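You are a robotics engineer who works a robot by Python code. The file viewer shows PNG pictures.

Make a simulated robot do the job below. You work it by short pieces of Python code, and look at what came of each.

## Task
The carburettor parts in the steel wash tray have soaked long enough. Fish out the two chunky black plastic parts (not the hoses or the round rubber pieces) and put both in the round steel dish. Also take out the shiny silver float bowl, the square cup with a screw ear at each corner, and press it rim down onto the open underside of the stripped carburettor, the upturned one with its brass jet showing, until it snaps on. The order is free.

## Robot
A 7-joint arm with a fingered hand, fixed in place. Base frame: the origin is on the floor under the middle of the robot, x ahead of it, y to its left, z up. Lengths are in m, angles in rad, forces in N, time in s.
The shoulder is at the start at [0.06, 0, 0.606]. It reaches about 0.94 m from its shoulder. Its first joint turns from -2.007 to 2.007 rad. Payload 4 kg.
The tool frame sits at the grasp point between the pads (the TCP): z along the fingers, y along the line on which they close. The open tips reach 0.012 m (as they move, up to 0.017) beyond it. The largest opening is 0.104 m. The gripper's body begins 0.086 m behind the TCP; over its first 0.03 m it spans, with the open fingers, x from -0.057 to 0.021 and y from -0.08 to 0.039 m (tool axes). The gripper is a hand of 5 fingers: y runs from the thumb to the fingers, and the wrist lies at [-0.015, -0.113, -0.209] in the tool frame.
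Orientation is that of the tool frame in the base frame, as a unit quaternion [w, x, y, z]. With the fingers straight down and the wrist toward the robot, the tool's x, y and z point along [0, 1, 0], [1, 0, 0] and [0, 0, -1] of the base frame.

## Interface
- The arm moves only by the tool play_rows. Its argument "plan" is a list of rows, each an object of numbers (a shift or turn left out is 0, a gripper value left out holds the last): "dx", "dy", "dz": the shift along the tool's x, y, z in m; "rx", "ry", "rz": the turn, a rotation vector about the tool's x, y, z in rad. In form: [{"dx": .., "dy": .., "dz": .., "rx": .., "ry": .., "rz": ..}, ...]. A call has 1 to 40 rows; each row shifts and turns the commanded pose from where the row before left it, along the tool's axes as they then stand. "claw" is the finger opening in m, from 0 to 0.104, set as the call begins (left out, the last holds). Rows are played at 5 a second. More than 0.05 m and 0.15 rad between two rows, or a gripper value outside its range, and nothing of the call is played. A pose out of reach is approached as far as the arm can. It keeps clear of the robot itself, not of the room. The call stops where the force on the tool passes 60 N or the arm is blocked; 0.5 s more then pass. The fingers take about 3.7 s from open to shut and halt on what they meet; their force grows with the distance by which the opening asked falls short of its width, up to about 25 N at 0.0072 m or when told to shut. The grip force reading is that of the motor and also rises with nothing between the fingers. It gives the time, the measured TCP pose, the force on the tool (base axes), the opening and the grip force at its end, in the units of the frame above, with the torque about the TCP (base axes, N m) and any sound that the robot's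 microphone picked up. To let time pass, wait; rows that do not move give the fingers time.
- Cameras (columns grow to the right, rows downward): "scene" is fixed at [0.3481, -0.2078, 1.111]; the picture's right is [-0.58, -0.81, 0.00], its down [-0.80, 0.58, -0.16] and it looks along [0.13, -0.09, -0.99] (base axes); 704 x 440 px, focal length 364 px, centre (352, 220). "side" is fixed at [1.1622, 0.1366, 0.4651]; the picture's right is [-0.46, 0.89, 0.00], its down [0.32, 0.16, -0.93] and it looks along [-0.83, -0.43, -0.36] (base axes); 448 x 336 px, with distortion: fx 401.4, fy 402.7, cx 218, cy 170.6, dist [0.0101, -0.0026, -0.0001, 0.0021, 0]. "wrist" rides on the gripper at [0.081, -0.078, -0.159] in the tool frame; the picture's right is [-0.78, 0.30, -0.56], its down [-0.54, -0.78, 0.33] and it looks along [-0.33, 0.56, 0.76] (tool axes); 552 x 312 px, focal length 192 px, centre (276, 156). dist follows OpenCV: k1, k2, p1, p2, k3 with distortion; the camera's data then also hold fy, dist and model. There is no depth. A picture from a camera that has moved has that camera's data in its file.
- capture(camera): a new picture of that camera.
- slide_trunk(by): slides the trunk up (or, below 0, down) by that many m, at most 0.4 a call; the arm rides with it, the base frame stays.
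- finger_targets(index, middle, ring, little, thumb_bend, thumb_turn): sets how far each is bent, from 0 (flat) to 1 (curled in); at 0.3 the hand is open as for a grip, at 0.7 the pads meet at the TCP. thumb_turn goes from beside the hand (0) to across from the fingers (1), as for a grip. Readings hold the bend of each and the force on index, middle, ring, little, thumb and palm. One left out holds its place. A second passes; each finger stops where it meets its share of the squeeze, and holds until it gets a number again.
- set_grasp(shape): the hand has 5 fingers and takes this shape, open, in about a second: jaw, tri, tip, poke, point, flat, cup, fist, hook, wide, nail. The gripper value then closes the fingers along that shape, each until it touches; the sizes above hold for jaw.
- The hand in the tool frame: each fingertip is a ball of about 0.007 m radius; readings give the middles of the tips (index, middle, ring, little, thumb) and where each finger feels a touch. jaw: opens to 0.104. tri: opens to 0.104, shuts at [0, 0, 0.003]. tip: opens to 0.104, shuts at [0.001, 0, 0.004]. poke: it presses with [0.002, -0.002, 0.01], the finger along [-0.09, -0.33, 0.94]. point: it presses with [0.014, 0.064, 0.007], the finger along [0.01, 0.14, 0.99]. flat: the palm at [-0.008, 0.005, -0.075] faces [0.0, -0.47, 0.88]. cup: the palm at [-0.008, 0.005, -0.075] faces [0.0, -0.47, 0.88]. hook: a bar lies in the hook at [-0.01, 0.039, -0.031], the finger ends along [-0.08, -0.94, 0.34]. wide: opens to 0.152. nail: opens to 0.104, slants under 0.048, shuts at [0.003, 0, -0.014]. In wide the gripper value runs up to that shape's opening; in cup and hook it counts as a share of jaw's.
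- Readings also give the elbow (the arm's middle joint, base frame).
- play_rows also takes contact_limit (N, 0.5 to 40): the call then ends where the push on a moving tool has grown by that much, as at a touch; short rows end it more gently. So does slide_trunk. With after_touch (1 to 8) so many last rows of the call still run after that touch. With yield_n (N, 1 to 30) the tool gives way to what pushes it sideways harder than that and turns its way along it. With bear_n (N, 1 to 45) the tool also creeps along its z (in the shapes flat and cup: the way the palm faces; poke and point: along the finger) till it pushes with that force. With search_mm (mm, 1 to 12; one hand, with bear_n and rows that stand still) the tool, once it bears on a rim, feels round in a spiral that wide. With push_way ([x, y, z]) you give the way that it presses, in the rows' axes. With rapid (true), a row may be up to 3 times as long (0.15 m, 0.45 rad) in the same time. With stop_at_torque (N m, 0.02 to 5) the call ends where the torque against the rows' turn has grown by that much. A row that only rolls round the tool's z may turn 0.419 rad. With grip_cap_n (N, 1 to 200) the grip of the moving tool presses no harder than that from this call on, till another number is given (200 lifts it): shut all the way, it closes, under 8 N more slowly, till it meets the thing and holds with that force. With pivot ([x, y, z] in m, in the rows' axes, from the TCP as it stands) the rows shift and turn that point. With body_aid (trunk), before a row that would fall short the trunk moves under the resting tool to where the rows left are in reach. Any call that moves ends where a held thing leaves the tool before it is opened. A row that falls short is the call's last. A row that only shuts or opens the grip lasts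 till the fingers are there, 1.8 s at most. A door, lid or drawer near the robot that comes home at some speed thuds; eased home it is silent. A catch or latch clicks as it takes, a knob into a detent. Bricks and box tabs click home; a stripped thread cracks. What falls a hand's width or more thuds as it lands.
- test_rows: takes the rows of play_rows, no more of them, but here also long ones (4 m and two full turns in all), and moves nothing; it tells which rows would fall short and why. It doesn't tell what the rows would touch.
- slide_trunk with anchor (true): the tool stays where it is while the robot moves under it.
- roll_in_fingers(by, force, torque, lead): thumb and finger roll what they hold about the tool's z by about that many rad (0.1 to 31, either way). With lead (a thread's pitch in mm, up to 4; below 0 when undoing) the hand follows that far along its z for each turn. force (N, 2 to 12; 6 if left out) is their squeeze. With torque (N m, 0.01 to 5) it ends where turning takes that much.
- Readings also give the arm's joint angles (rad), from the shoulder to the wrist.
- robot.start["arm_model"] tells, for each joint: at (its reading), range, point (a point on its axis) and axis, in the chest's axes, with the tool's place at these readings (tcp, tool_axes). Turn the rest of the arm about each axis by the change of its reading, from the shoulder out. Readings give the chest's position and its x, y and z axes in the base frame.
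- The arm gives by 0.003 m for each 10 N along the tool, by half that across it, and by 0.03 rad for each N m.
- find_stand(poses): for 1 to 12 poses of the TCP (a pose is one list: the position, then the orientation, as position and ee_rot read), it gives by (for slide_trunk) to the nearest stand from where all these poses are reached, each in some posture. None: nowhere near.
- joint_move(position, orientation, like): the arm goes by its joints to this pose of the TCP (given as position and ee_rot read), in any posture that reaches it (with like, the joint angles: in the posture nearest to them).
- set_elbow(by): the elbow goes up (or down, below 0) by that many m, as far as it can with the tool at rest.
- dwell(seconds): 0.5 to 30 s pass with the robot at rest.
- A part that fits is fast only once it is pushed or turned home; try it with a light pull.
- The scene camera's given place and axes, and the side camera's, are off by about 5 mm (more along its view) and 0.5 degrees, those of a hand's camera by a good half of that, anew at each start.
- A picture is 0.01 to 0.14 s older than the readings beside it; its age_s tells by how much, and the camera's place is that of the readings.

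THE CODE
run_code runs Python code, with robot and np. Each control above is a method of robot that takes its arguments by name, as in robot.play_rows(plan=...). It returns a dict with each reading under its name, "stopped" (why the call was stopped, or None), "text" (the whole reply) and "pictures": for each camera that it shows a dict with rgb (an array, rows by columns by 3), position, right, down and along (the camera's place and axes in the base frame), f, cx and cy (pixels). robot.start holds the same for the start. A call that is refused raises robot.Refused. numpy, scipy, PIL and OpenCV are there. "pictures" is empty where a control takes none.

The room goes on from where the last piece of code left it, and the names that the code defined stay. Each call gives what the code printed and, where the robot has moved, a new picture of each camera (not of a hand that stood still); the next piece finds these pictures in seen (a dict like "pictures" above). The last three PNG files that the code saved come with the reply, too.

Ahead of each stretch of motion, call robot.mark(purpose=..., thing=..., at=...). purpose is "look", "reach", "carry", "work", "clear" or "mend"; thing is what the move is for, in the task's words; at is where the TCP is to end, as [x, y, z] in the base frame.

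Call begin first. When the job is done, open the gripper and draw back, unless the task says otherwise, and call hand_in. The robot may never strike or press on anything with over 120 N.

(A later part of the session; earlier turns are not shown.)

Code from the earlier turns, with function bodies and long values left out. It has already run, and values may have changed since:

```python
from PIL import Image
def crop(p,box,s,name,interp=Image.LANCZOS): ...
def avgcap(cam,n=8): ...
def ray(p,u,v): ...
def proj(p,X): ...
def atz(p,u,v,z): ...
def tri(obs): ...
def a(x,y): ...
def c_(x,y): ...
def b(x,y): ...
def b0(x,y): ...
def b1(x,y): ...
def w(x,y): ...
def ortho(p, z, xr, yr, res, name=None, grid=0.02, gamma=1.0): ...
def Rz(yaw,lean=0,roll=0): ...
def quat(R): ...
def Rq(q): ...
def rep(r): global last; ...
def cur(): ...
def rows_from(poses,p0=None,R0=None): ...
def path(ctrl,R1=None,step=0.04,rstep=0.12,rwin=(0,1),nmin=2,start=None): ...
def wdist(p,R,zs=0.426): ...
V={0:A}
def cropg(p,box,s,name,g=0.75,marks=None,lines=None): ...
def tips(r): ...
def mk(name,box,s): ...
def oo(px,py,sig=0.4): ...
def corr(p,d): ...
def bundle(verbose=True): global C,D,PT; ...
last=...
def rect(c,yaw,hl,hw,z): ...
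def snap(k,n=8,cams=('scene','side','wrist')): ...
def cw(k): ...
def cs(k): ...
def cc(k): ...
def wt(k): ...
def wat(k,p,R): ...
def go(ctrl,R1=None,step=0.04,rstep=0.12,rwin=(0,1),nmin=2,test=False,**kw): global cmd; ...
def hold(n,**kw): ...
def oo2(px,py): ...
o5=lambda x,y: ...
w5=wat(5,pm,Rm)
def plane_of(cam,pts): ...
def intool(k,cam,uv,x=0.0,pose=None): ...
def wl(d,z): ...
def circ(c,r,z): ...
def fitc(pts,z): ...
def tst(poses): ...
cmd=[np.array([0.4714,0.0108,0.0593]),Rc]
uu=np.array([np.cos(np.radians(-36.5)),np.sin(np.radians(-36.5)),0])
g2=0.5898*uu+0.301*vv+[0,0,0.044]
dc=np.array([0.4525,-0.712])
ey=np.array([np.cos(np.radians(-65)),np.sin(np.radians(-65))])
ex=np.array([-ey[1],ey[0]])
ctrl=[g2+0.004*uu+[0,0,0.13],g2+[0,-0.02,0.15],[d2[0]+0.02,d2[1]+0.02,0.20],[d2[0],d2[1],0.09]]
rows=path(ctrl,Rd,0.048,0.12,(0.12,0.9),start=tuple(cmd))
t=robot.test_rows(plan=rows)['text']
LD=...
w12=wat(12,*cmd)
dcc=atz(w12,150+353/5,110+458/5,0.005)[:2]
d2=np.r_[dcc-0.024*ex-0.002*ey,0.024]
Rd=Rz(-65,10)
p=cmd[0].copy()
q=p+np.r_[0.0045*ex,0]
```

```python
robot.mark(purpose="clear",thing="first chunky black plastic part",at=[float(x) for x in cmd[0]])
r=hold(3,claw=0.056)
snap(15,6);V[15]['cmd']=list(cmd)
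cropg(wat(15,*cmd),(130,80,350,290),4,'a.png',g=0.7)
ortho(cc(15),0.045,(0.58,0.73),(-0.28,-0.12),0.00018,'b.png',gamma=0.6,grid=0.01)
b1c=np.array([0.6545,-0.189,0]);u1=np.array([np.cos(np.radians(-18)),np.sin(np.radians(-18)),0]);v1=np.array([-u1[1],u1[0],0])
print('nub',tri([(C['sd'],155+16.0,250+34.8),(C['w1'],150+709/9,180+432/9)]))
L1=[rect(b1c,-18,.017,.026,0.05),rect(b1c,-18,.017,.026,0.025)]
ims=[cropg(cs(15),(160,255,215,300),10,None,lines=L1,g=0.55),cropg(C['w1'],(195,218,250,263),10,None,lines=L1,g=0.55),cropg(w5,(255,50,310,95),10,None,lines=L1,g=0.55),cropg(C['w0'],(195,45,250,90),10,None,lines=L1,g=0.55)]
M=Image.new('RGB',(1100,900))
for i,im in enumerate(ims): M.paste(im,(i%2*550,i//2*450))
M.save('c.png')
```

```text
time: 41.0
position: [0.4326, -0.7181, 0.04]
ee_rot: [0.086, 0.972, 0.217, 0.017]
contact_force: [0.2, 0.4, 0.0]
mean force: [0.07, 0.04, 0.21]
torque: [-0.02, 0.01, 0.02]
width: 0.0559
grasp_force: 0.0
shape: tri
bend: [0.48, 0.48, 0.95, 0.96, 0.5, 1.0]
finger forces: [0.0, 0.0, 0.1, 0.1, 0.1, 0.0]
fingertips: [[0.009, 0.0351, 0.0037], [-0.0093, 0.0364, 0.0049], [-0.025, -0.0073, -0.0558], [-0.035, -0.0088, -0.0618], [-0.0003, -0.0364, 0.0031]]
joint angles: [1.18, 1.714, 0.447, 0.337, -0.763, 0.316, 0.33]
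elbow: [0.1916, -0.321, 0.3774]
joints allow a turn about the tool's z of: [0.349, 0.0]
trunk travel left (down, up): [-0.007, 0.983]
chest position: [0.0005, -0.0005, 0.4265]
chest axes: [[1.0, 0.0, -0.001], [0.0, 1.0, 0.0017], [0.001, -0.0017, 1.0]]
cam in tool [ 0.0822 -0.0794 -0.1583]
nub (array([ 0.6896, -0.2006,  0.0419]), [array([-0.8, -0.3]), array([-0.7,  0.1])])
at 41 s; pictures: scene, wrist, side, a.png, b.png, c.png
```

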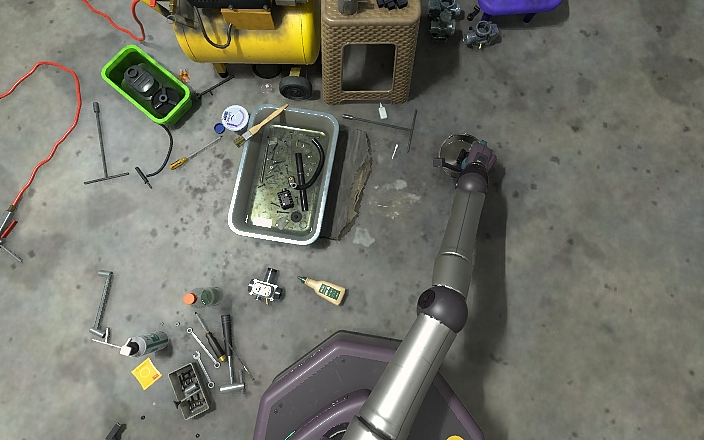

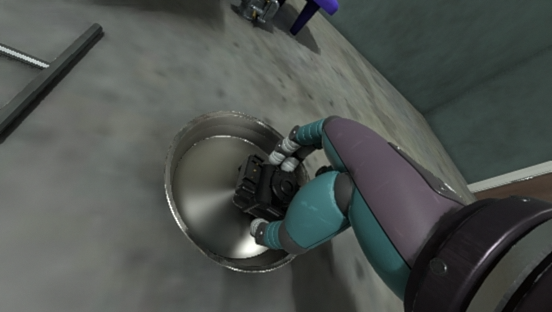

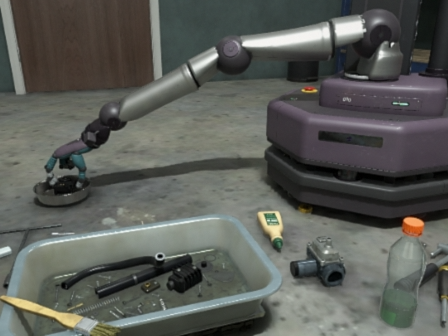

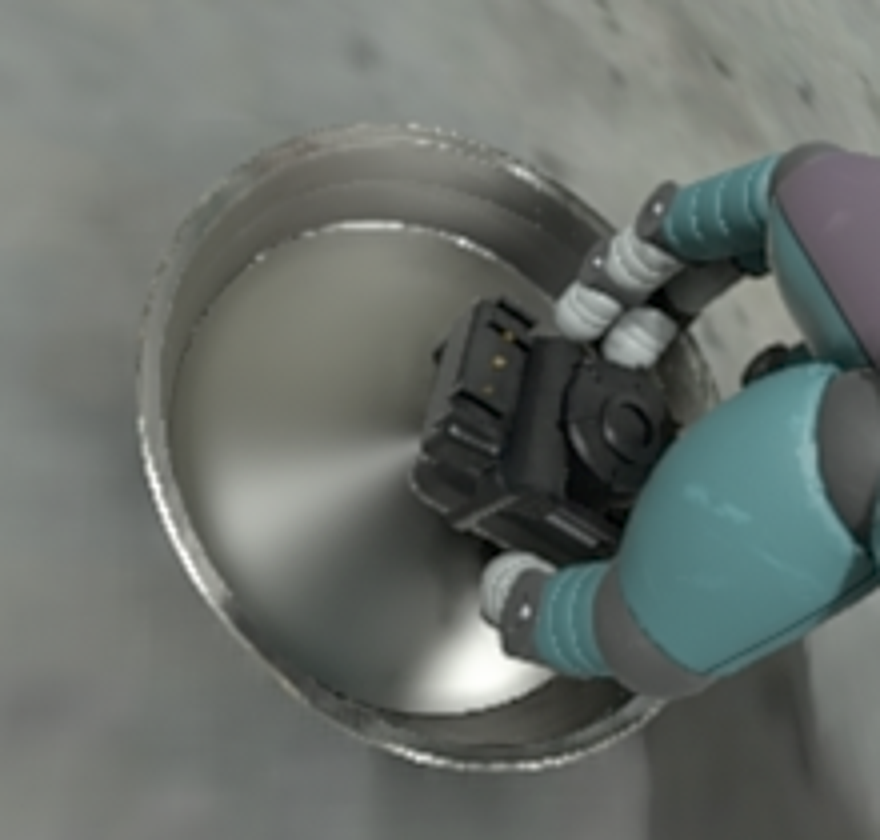

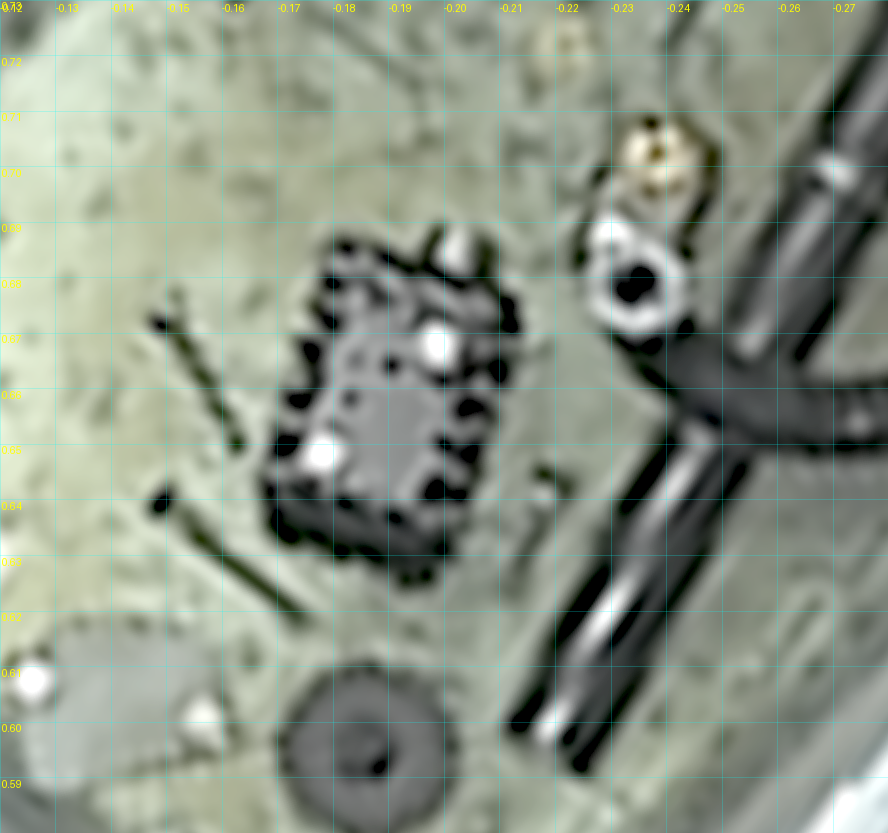

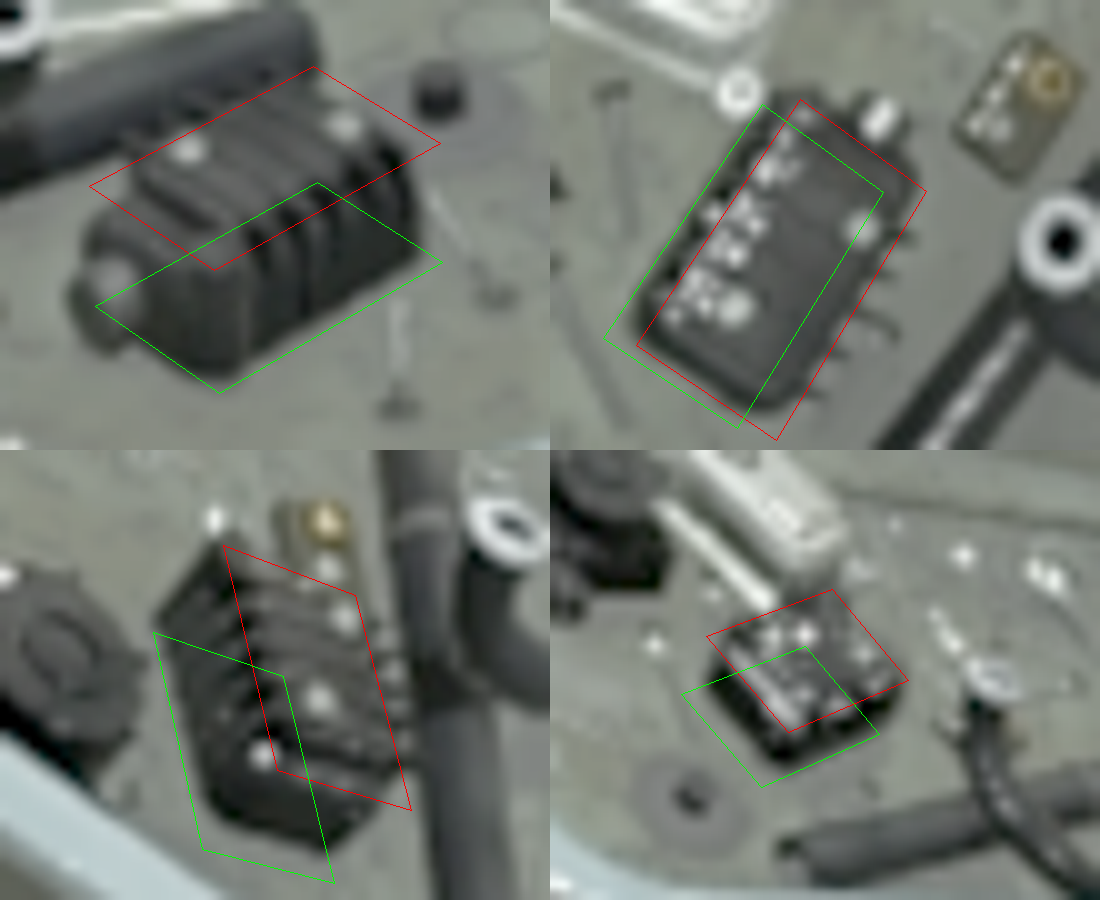

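```python
cmd=[np.array([0.4326,-0.7186,0.0385]),Rd]
u1=np.array([np.cos(np.radians(-18.5)),np.sin(np.radians(-18.5)),0]);v1=np.array([-u1[1],u1[0],0])
g1=b1c+0.0065*u1+[0,0,0.042];R1g=Rz(-18.5,5)
ctrl=[[cmd[0][0],cmd[0][1],0.17],[cmd[0][0],cmd[0][1]+0.01,0.18],[g1[0]-0.005,g1[1]-0.01,0.21],[g1[0],g1[1],0.095]]
rows=path(ctrl,R1g,0.048,0.12,(0.15,0.9),start=tuple(cmd));print(path.ps.round(3))
t=robot.test_rows(plan=rows)['text'];print(t)
if t.startswith('every row'):
    robot.mark(purpose="reach",thing="second chunky black plastic part",at=[float(x) for x in g1])
    r=rep(robot.play_rows(plan=[{'dz':0.}]*2+rows,claw=0.076))
    cmd=[np.array(ctrl[-1]),R1g] if not r['stopped'] else list(cur())
    print('resid',(cur()[0]-cmd[0]).round(4))
    snap(16,8);V[16]['cmd']=list(cmd)
    L1=[rect(b1c+0.002*u1,-18.5,.017,.025,0.05),rect(b1c+0.002*u1,-18.5,.017,.025,0.025)]
    cropg(wat(16,*cmd),(180,130,320,270),7,'a.png',lines=L1,g=0.55,marks=np.array([[0.6896,-0.2006,0.0419],PT['s1'],PT['s2'],PT['banjo']]))
    cropg(cs(16),(130,180,250,310),8,'b.png',lines=L1,marks=tips(last))
    ortho(cc(16),0.035,(0.36,0.55),(-0.81,-0.62),0.00025,'c.png',gamma=0.6)
```

```text
[[ 0.433 -0.719  0.051]
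 [ 0.433 -0.718  0.073]
 [ 0.435 -0.711  0.104]
 [ 0.446 -0.685  0.136]
 [ 0.462 -0.647  0.154]
 [ 0.48  -0.605  0.164]
 [ 0.498 -0.563  0.17 ]
 [ 0.516 -0.521  0.173]
 [ 0.534 -0.479  0.174]
 [ 0.553 -0.437  0.174]
 [ 0.571 -0.395  0.172]
 [ 0.589 -0.353  0.168]
 [ 0.608 -0.311  0.161]
 [ 0.626 -0.27   0.152]
 [ 0.642 -0.233  0.139]
 [ 0.653 -0.207  0.123]
 [ 0.659 -0.194  0.106]
 [ 0.661 -0.191  0.095]]
every row is in reach
fingertips at the last pose, as now bent (base frame): [[0.699, -0.193, 0.094], [0.694, -0.211, 0.094], [0.643, -0.21, 0.15], [0.638, -0.22, 0.156], [0.629, -0.179, 0.089]]
time: 45.8
position: [0.6634, -0.191, 0.0954]
ee_rot: [0.037, 0.812, 0.582, 0.022]
contact_force: [-0.2, 0.8, -0.3]
torque: [-0.02, 0.03, 0.01]
width: 0.0759
grasp_force: 0.1
shape: tri
bend: [0.41, 0.41, 0.95, 0.96, 0.41, 0.99]
finger forces: [0.1, 0.0, 0.0, 0.0, 0.0, 0.0]
fingertips: [[0.009, 0.0448, 0.0046], [-0.0091, 0.045, 0.0034], [-0.0242, -0.0071, -0.0553], [-0.035, -0.0088, -0.0618], [0.0002, -0.0459, 0.0029]]
joint angles: [0.185, 1.103, -0.208, 1.477, -0.552, -0.195, 0.698]
elbow: [0.3709, -0.0566, 0.5839]
joints allow a turn about the tool's z of: [2.269, -0.349]
trunk travel left (down, up): [-0.007, 0.983]
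chest position: [0.0005, 0.0007, 0.4263]
chest axes: [[1.0, 0.0, -0.002], [0.0, 1.0, -0.0001], [0.002, 0.0001, 1.0]]
resid [0.0027 0.0001 0.0004]
cam in tool [ 0.0823 -0.0781 -0.1563]
at 46 s; pictures: scene, wrist, side, a.png, b.png, c.png
```

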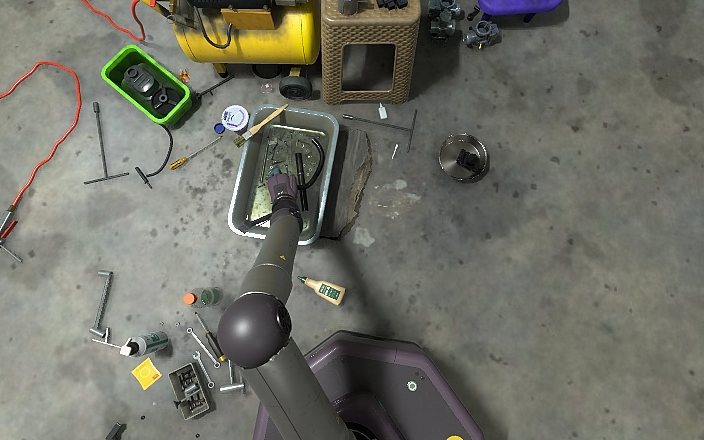

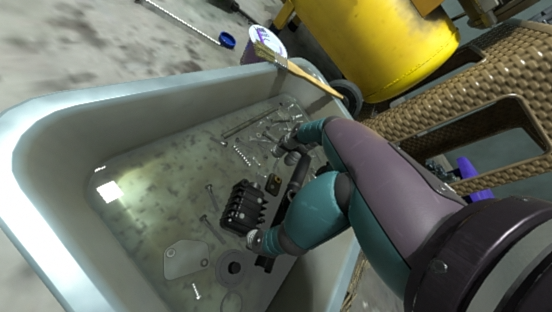

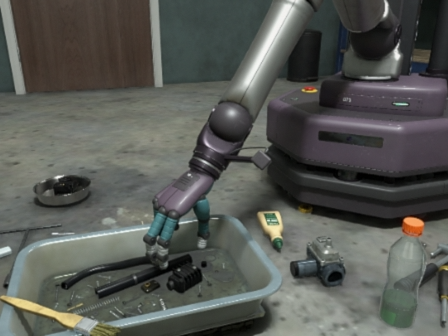

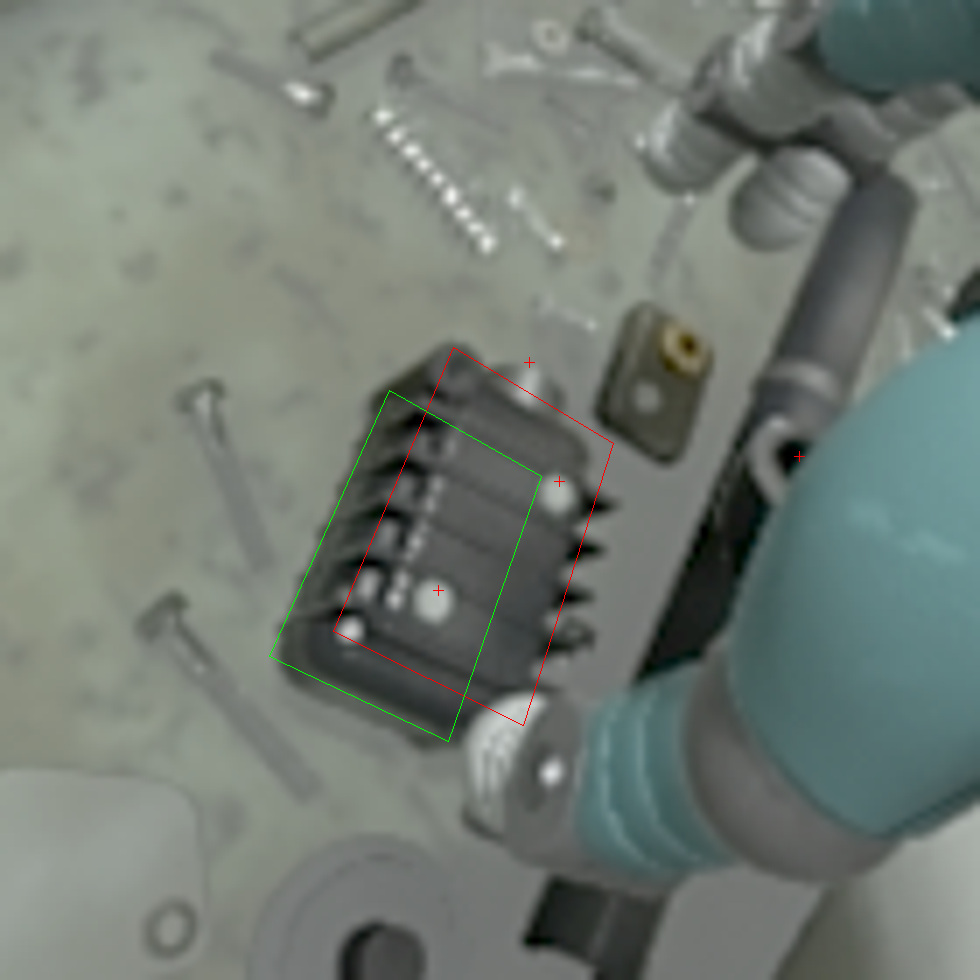

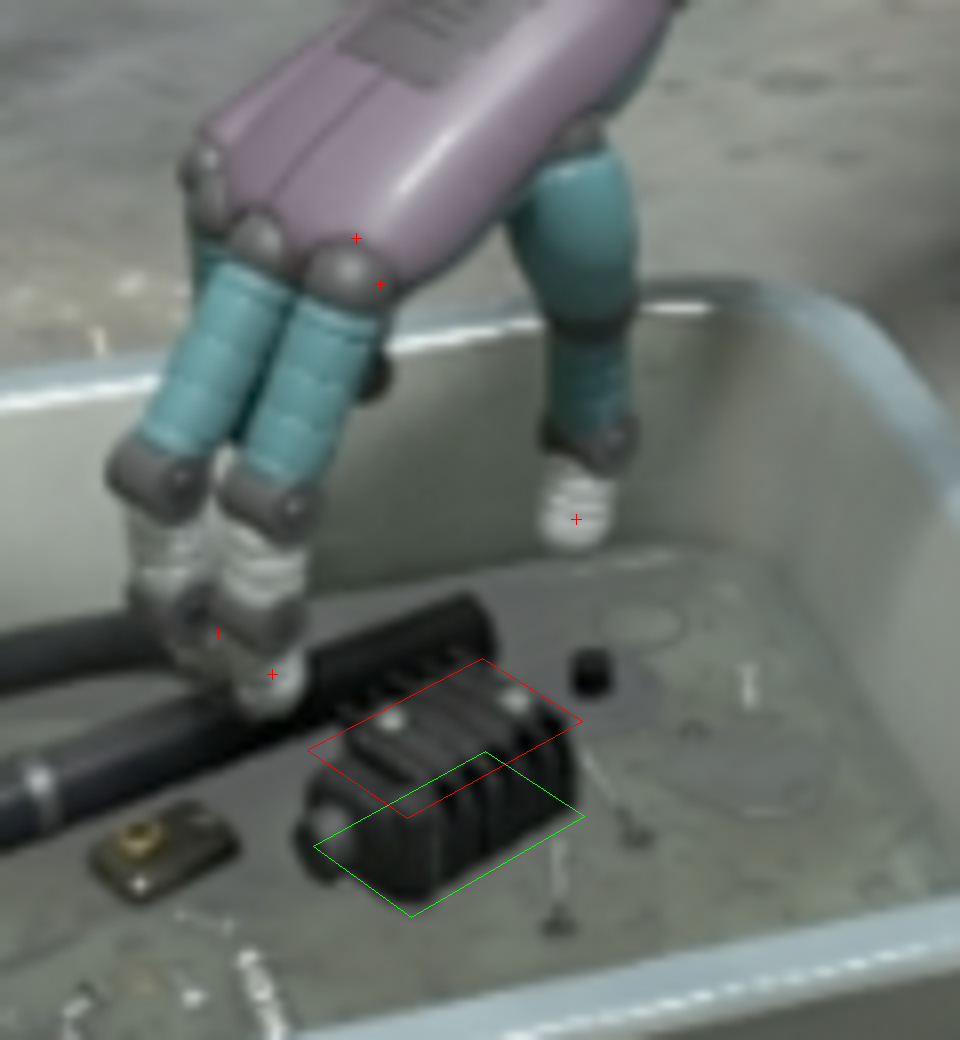

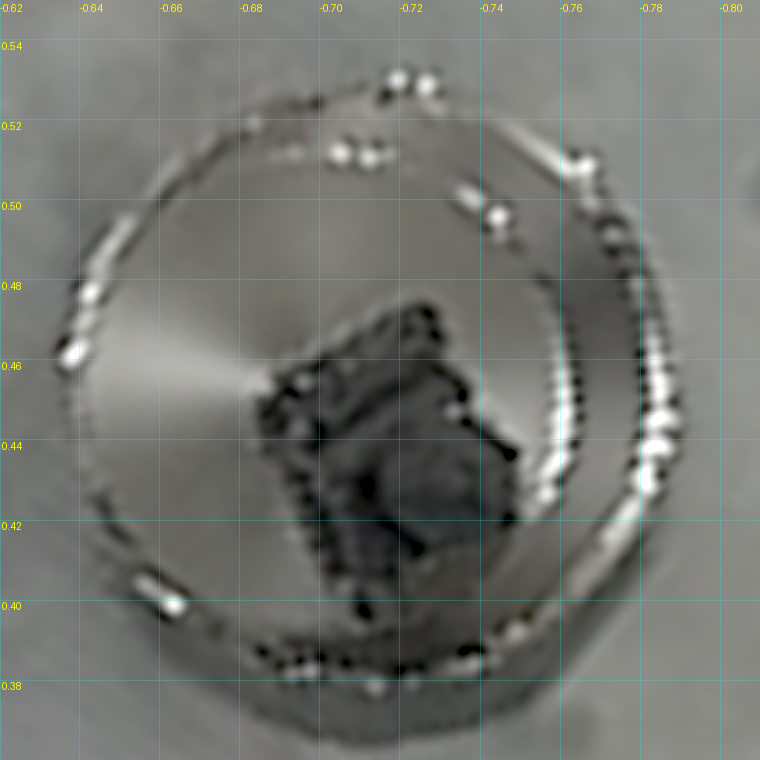

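```python
w16=wat(16,*cmd)
off=np.mean([atz(w16,180+555/7,130+494/7,PT['s1'][2])-PT['s1'],atz(w16,180+433/7,130+601/7,PT['s2'][2])-PT['s2']],0);print(off)
g1c=g1+off-0.0005*u1
r=go([g1c+[0,0,0.03],g1c],step=0.012,contact_limit=4)
if not r['stopped']:
    r=hold(7,claw=0.036)
snap(17,6);V[17]['cmd']=list(cmd)
cropg(wat(17,*cmd),(200,110,340,260),7,'a.png',g=0.55)
cropg(cs(17),(130,200,250,330),8,'b.png',marks=tips(last))
```

```text
[-1.90066196e-03  7.31482201e-04  3.46944695e-18]
time: 48.8
position: [0.6601, -0.1917, 0.0457]
ee_rot: [0.037, 0.812, 0.582, 0.022]
contact_force: [0.8, -0.1, 0.3]
torque: [-0.01, 0.02, 0.03]
width: 0.0758
grasp_force: 0.1
shape: tri
bend: [0.41, 0.41, 0.95, 0.96, 0.41, 0.99]
finger forces: [0.0, 0.0, 0.4, 0.0, 0.0, 0.1]
fingertips: [[0.009, 0.0448, 0.0046], [-0.0091, 0.045, 0.0034], [-0.0242, -0.0071, -0.0553], [-0.035, -0.0088, -0.0618], [0.0002, -0.0459, 0.0029]]
touch: [-, -, [-0.0353, 0.0236, -0.0289], -, -]
joint angles: [0.145, 1.232, -0.269, 1.424, -0.48, -0.269, 0.696]
elbow: [0.3847, -0.0469, 0.5427]
joints allow a turn about the tool's z of: [2.269, -0.349]
trunk travel left (down, up): [-0.007, 0.983]
chest position: [0.0005, 0.0007, 0.4267]
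chest axes: [[1.0, 0.0, -0.002], [0.0, 1.0, -0.0001], [0.002, 0.0001, 1.0]]
stopped in row 6: the force on the tool changed by as much as was asked; the commanded pose now lies on the row's line, as far along as the tool got
STOPPED stopped in row 6: the force on the tool changed by as much as was asked; the commanded pose now lies on the row's line, as far along as the tool got
resid mm [0. 0. 0.] deg [0. 0. 0.]
cam in tool [ 0.0841 -0.0789 -0.1578]
at 49 s; pictures: scene, wrist, side, a.png, b.png
```

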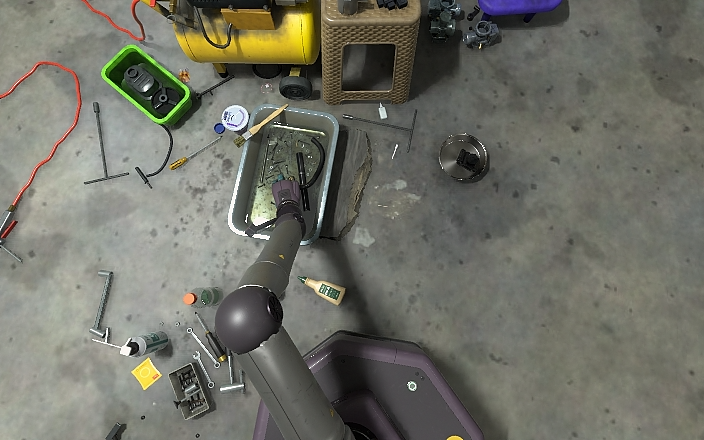

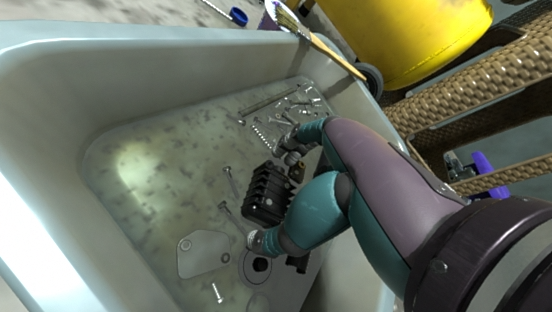

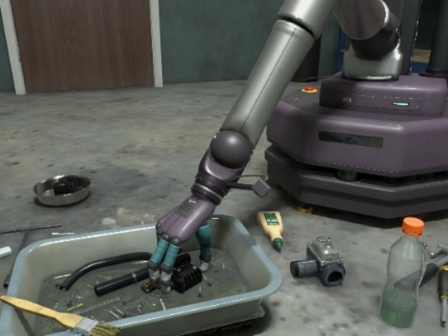

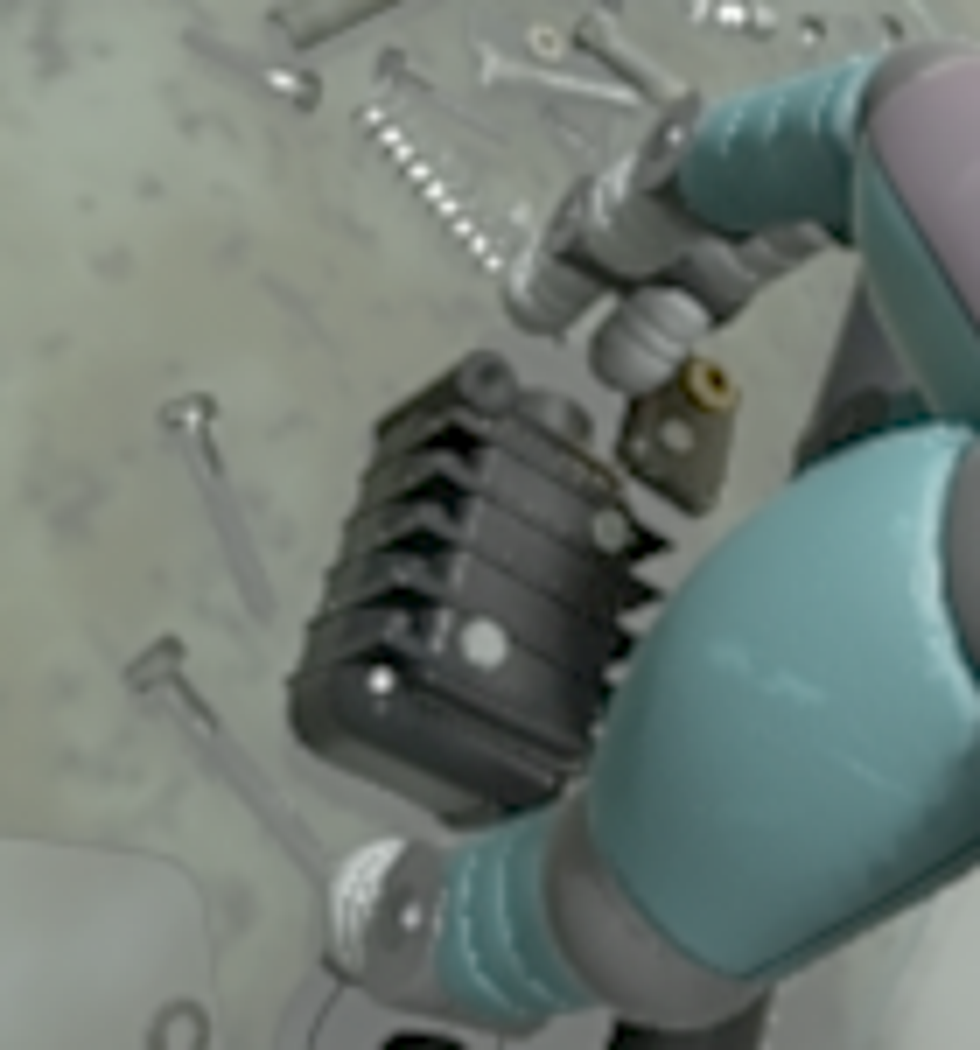

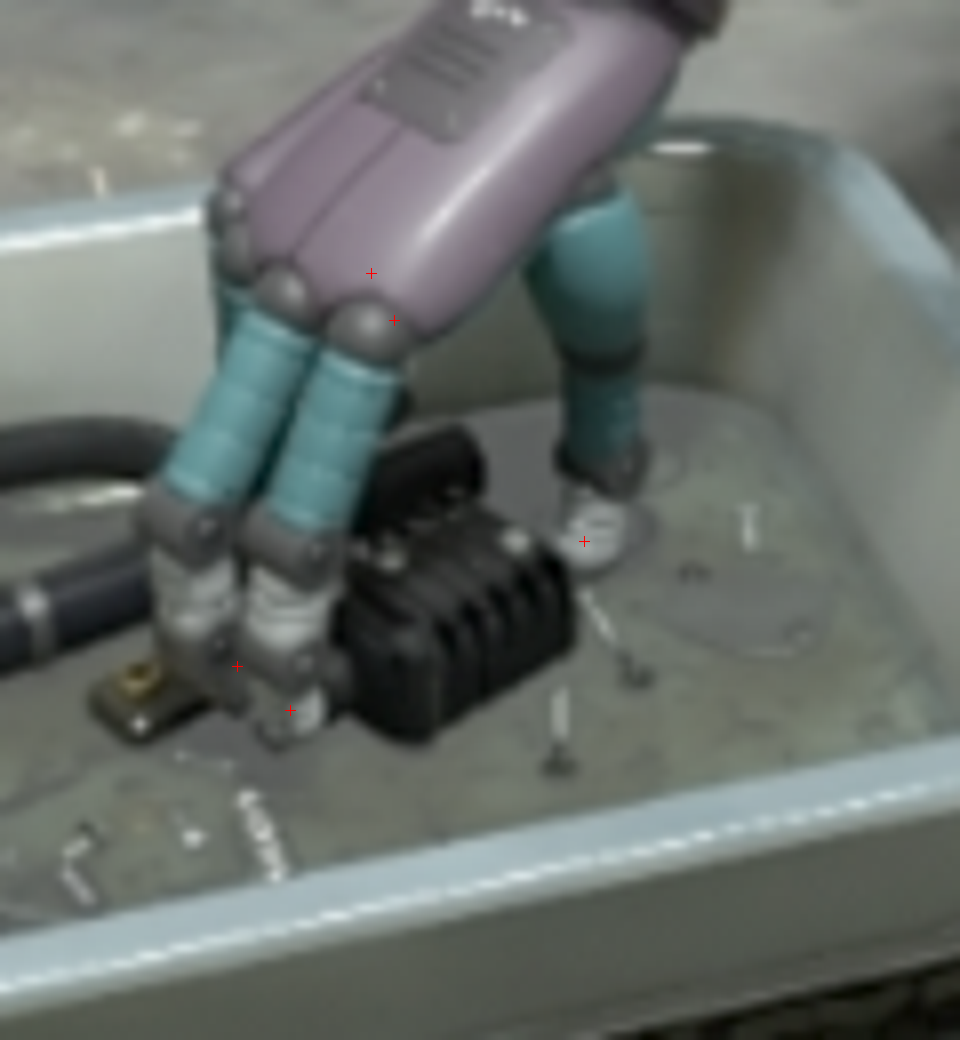

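```python
cmd=[np.array([0.6598,-0.1912,0.045]),R1g]
r=hold(7,claw=0.036)
snap(18,6);V[18]['cmd']=list(cmd)
cropg(wat(18,*cmd),(200,110,340,260),7,'a.png',g=0.55)
cropg(cs(18),(50,200,250,330),5,'b.png',marks=tips(last))
```

```text
time: 51.0
position: [0.6601, -0.1917, 0.0461]
ee_rot: [0.037, 0.812, 0.582, 0.023]
contact_force: [-1.2, 0.8, 0.8]
mean force: [-0.24, 0.15, 0.91]
torque: [-0.03, -0.02, 0.0]
width: 0.0478
grasp_force: 24.9
shape: tri
bend: [0.51, 0.48, 1.0, 1.0, 0.55, 1.0]
finger forces: [10.6, 14.6, 0.1, 0.0, 24.7, 0.0]
fingertips: [[0.0092, 0.0318, 0.0043], [-0.0093, 0.0359, 0.0038], [-0.0247, -0.0058, -0.0655], [-0.0368, -0.0057, -0.0702], [0.0006, -0.0339, 0.0028]]
touch: [[0.0082, 0.027, 0.004], [-0.0081, 0.0324, 0.0051], -, -, [0.0011, -0.0287, 0.0027]]
joint angles: [0.143, 1.232, -0.271, 1.426, -0.476, -0.271, 0.696]
elbow: [0.3885, -0.0466, 0.5431]
joints allow a turn about the tool's z of: [2.269, -0.349]
trunk travel left (down, up): [-0.007, 0.983]
chest position: [0.0005, 0.0008, 0.4268]
chest axes: [[1.0, 0.0, -0.0019], [0.0, 1.0, -0.0001], [0.0019, 0.0001, 1.0]]
cam in tool [ 0.0843 -0.0789 -0.1575]
at 51 s; pictures: scene, wrist, side, a.png, b.png
```

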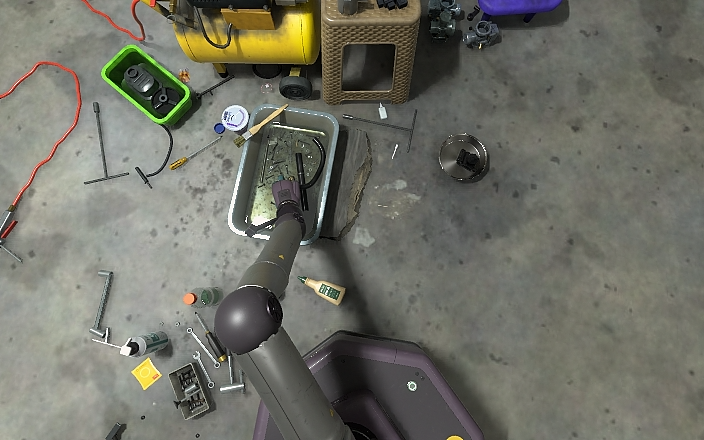

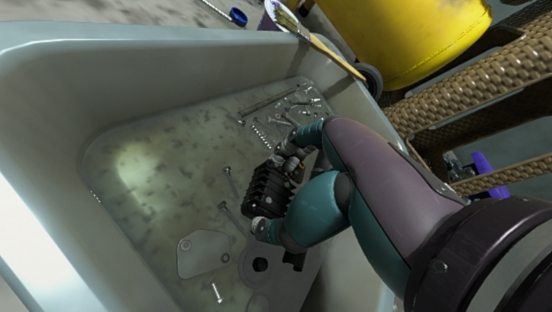

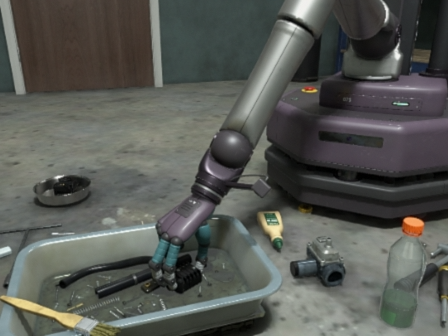

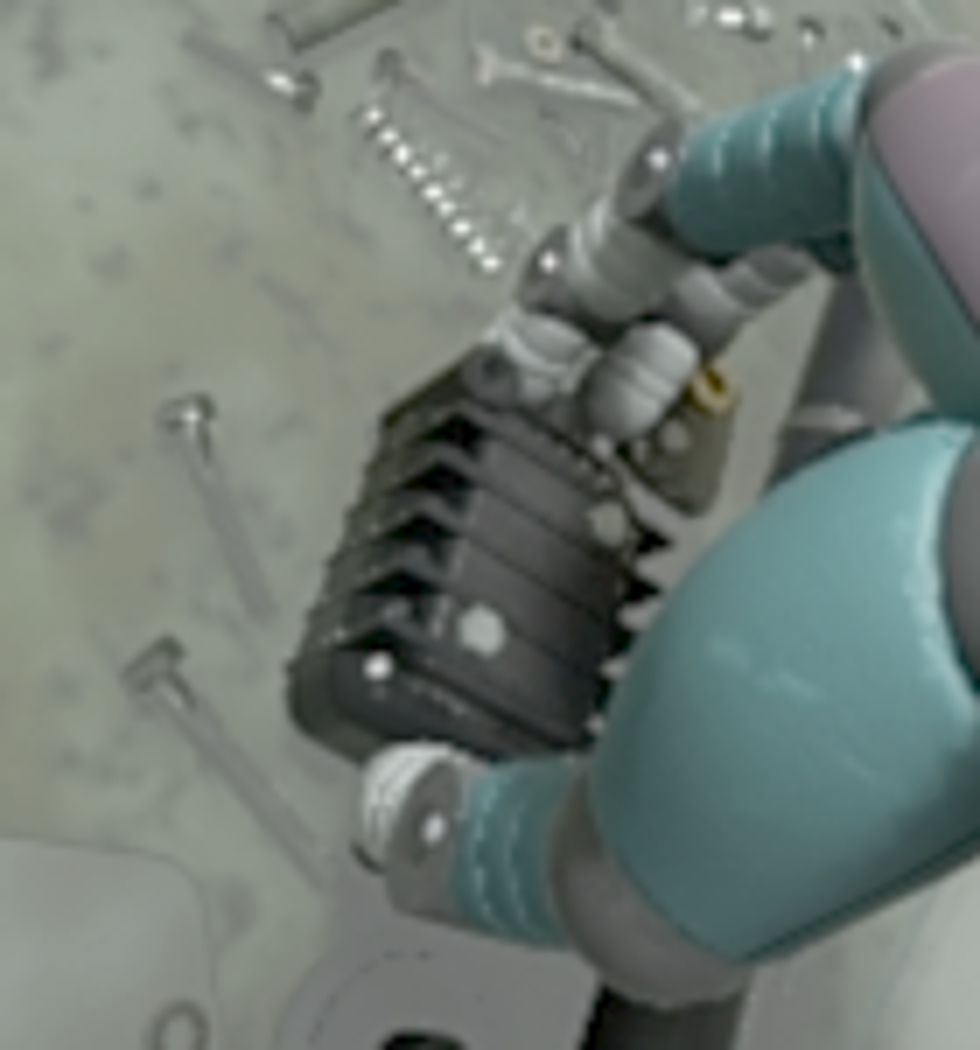

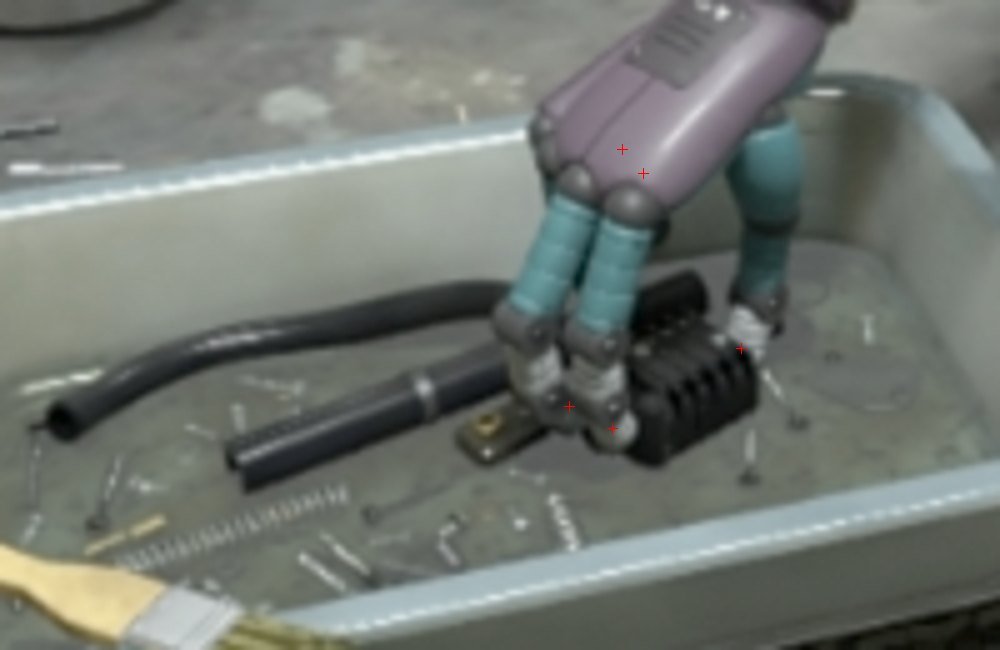

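```python
d1=np.r_[dc+0.033*ex-0.001*ey,0.036];print(d1,wdist(d1,Rd))
p=cmd[0]
ctrl=[p+[0,0,0.13],p+[0,0.0,0.15],[d1[0]+0.015,d1[1]+0.02,0.20],[d1[0],d1[1],0.09]]
rows=path(ctrl,Rd,0.042,0.12,(0.15,0.9),start=tuple(cmd));print(path.ps.round(3))
t=robot.test_rows(plan=rows+rows_from([(d1-[0,0,0.008],Rd)],np.array(ctrl[-1]),Rd))['text'];print(t)
if t.startswith('every row'):
    robot.mark(purpose="carry",thing="second chunky black plastic part",at=[float(x) for x in d1])
    r=go(ctrl,Rd,step=0.042,rwin=(0.15,0.9))
    snap(19,8);V[19]['cmd']=list(cmd)
    LD=[circ(dc,0.074,0.04),circ(dc,0.062,0.012),rect(d1[:2]-0.002*ey,-65,.017,.025,0.012)]
    cropg(wat(19,*cmd),(160,110,360,300),5,'a.png',lines=LD,g=0.6)
    cropg(cs(19),(10,120,110,220),9,'b.png',lines=LD[:1],marks=tips(last))
    cropg(cc(19),(215,95,375,255),6,'c.png',g=1)
```

```text
[ 0.48198554 -0.69714729  0.036     ] 0.6970408511704408
[[ 0.66  -0.191  0.056]
 [ 0.66  -0.192  0.075]
 [ 0.658 -0.195  0.102]
 [ 0.653 -0.211  0.134]
 [ 0.642 -0.244  0.156]
 [ 0.629 -0.282  0.167]
 [ 0.616 -0.32   0.173]
 [ 0.603 -0.359  0.176]
 [ 0.59  -0.398  0.177]
 [ 0.576 -0.437  0.176]
 [ 0.563 -0.476  0.173]
 [ 0.549 -0.515  0.169]
 [ 0.536 -0.554  0.163]
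 [ 0.522 -0.592  0.155]
 [ 0.509 -0.629  0.144]
 [ 0.497 -0.661  0.13 ]
 [ 0.489 -0.683  0.114]
 [ 0.484 -0.694  0.1  ]
 [ 0.482 -0.697  0.09 ]]
every row is in reach
fingertips at the last pose, as now bent (base frame): [[0.504, -0.72, 0.031], [0.489, -0.732, 0.032], [0.453, -0.692, 0.093], [0.441, -0.695, 0.097], [0.469, -0.665, 0.02]]
time: 55.9
position: [0.4813, -0.6971, 0.0921]
ee_rot: [0.086, 0.973, 0.215, 0.017]
contact_force: [-0.9, -0.7, -0.8]
torque: [-0.01, 0.01, -0.03]
width: 0.0467
grasp_force: 24.8
shape: tri
bend: [0.51, 0.47, 1.0, 1.0, 0.55, 1.0]
finger forces: [10.7, 13.7, 0.0, 0.1, 23.9, 0.0]
fingertips: [[0.0092, 0.0318, 0.0043], [-0.0093, 0.0359, 0.0038], [-0.0245, -0.0049, -0.0659], [-0.0376, -0.0055, -0.0704], [0.0001, -0.0345, 0.0031]]
touch: [[0.0077, 0.0275, 0.0035], [-0.0071, 0.0332, 0.0062], -, -, [0.0005, -0.0285, 0.0031]]
joint angles: [1.072, 1.559, 0.204, 0.475, -0.623, 0.328, 0.49]
elbow: [0.2286, -0.3061, 0.4316]
joints allow a turn about the tool's z of: [0.524, -0.175]
trunk travel left (down, up): [-0.007, 0.983]
chest position: [0.0001, -0.0007, 0.4273]
chest axes: [[1.0, 0.0, -0.0013], [0.0, 1.0, 0.0017], [0.0013, -0.0017, 1.0]]
resid mm [-0.7  0.   2.1] deg [-0.14  0.18 -0.1 ]
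cam in tool [ 0.0819 -0.0799 -0.159 ]
at 56 s; pictures: scene, wrist, side, a.png, b.png, c.png
```

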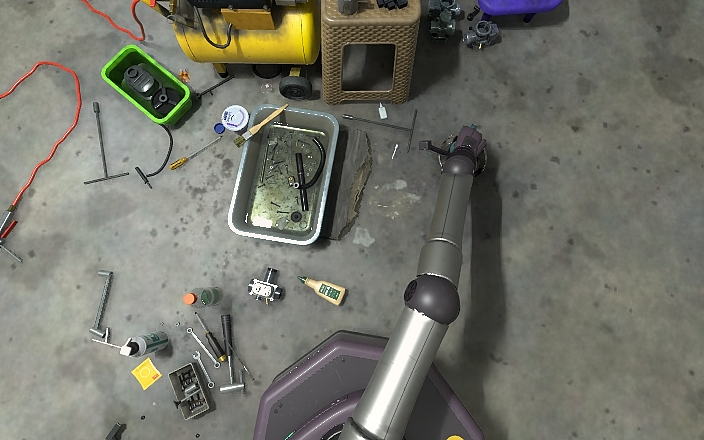

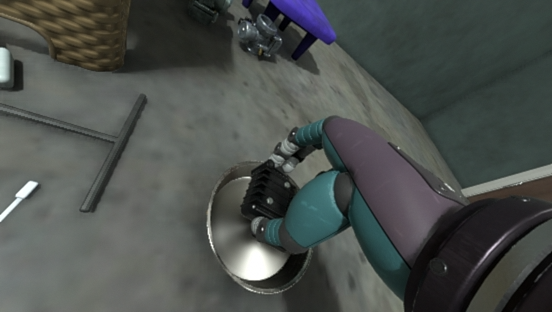

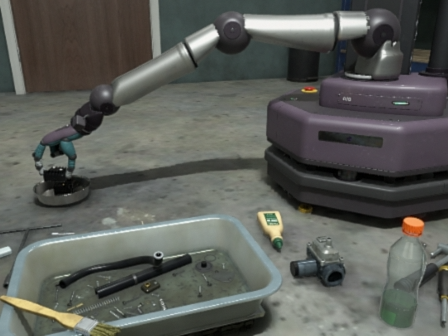

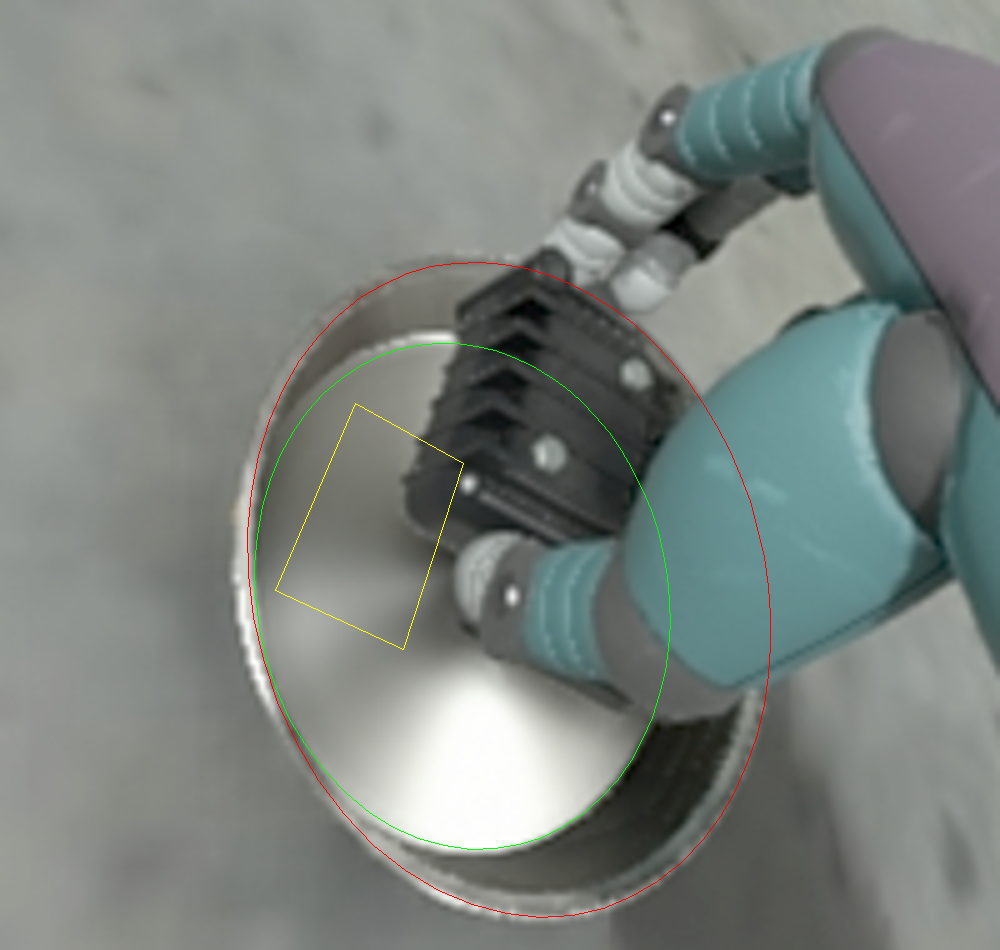

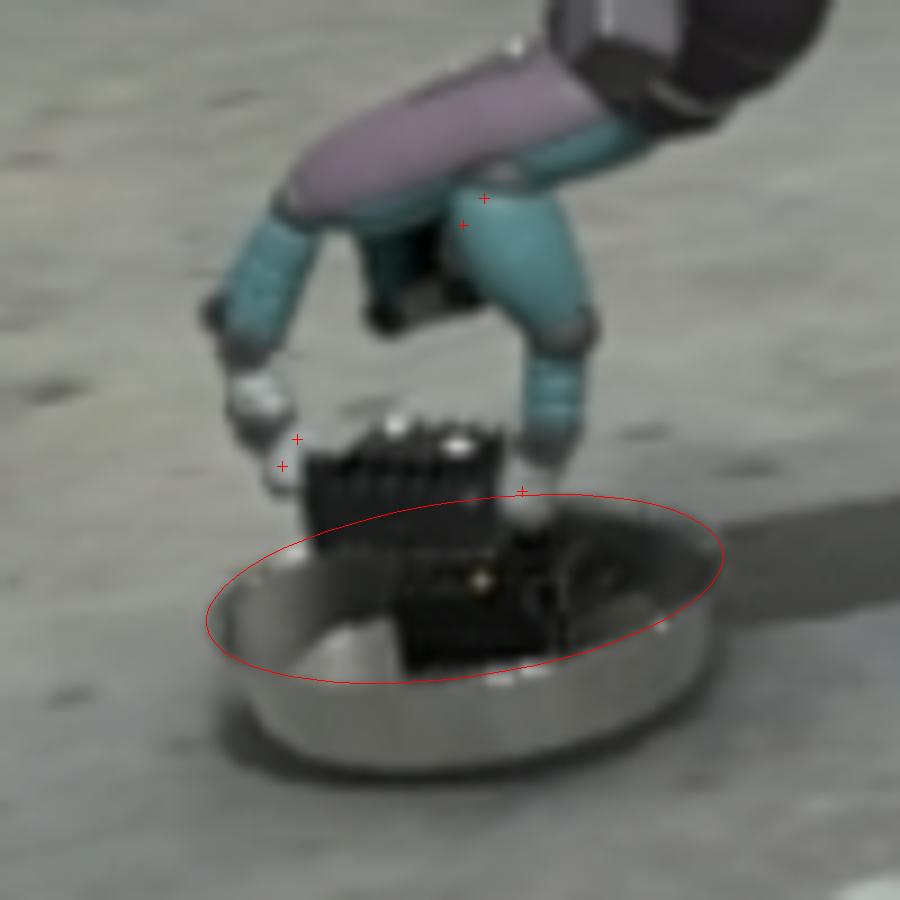

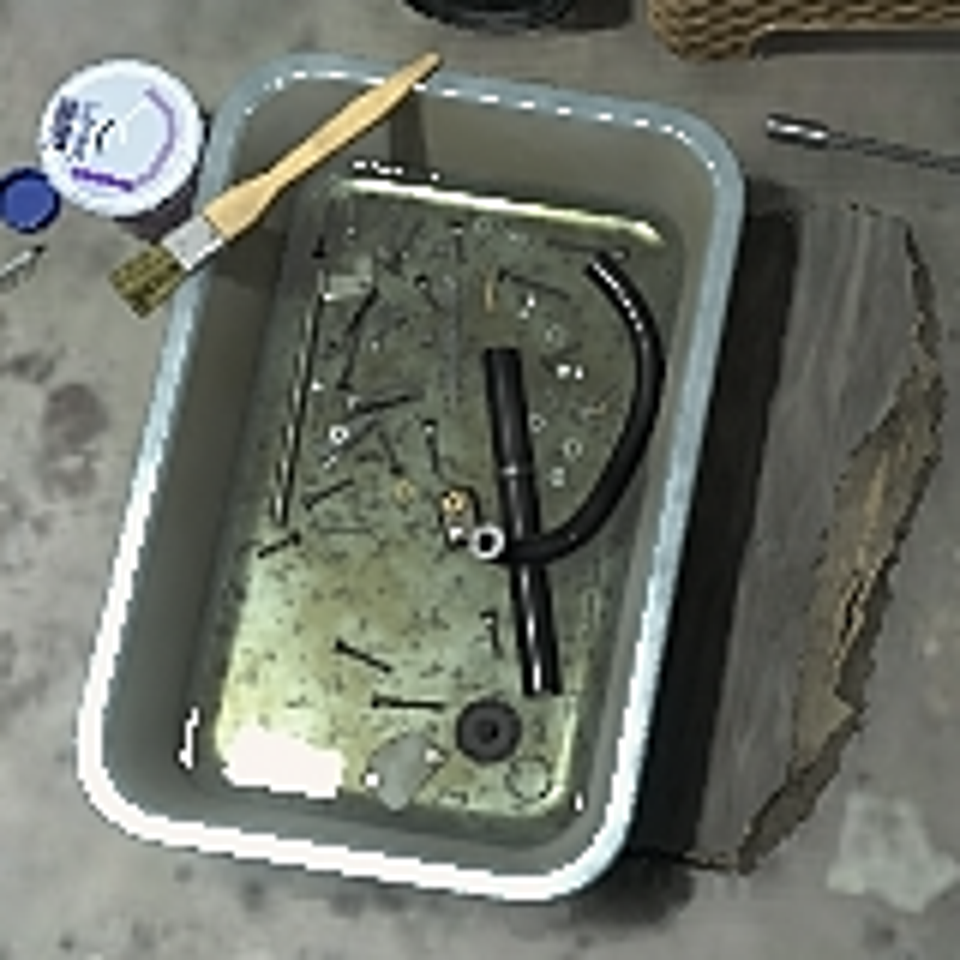

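```python
Rd1=Rz(-65,12)
d1=np.r_[dc+0.0352*ex-0.001*ey,0.027];print(wdist(d1,Rd1))
r=go([[d1[0],d1[1],0.075],[d1[0],d1[1],0.06],d1],Rd1,step=0.012,rwin=(0,0.7),contact_limit=2.5)
snap(20,6);V[20]['cmd']=list(cmd)
cropg(wat(20,*cmd),(160,100,360,300),5,'a.png',g=0.6)
cropg(cs(20),(10,120,110,220),9,'b.png',lines=LD[:1],marks=tips(last))
```

```text
0.6955265142131144
time: 59.1
position: [0.4849, -0.6958, 0.0384]
ee_rot: [0.101, 0.971, 0.214, 0.021]
contact_force: [0.5, -0.2, 1.3]
torque: [0.02, 0.03, -0.02]
width: 0.047
grasp_force: 25.3
shape: tri
bend: [0.51, 0.47, 1.0, 1.0, 0.55, 1.0]
finger forces: [10.8, 14.3, 0.1, 0.1, 24.1, 0.0]
fingertips: [[0.0092, 0.0318, 0.0043], [-0.0093, 0.0359, 0.0038], [-0.0245, -0.0049, -0.0659], [-0.0376, -0.0055, -0.0704], [0.0001, -0.0345, 0.0031]]
touch: [[0.0079, 0.0267, 0.0048], [-0.0072, 0.0329, 0.0063], -, -, [0.0002, -0.0294, 0.0024]]
joint angles: [1.049, 1.714, 0.176, 0.325, -0.616, 0.283, 0.504]
elbow: [0.2343, -0.2999, 0.3774]
joints allow a turn about the tool's z of: [0.349, 0.0]
trunk travel left (down, up): [-0.008, 0.982]
chest position: [0.0001, -0.0006, 0.4273]
chest axes: [[1.0, 0.0, -0.0012], [0.0, 1.0, 0.0015], [0.0012, -0.0015, 1.0]]
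stopped in row 7: the force on the tool changed by as much as was asked; the commanded pose now lies on the row's line, as far along as the tool got
STOPPED stopped in row 7: the force on the tool changed by as much as was asked; the commanded pose now lies on the row's line, as far along as the tool got
resid mm [0. 0. 0.] deg [0. 0. 0.]
cam in tool [ 0.0814 -0.0807 -0.1602]
at 59 s; pictures: scene, wrist, side, a.png, b.png
```

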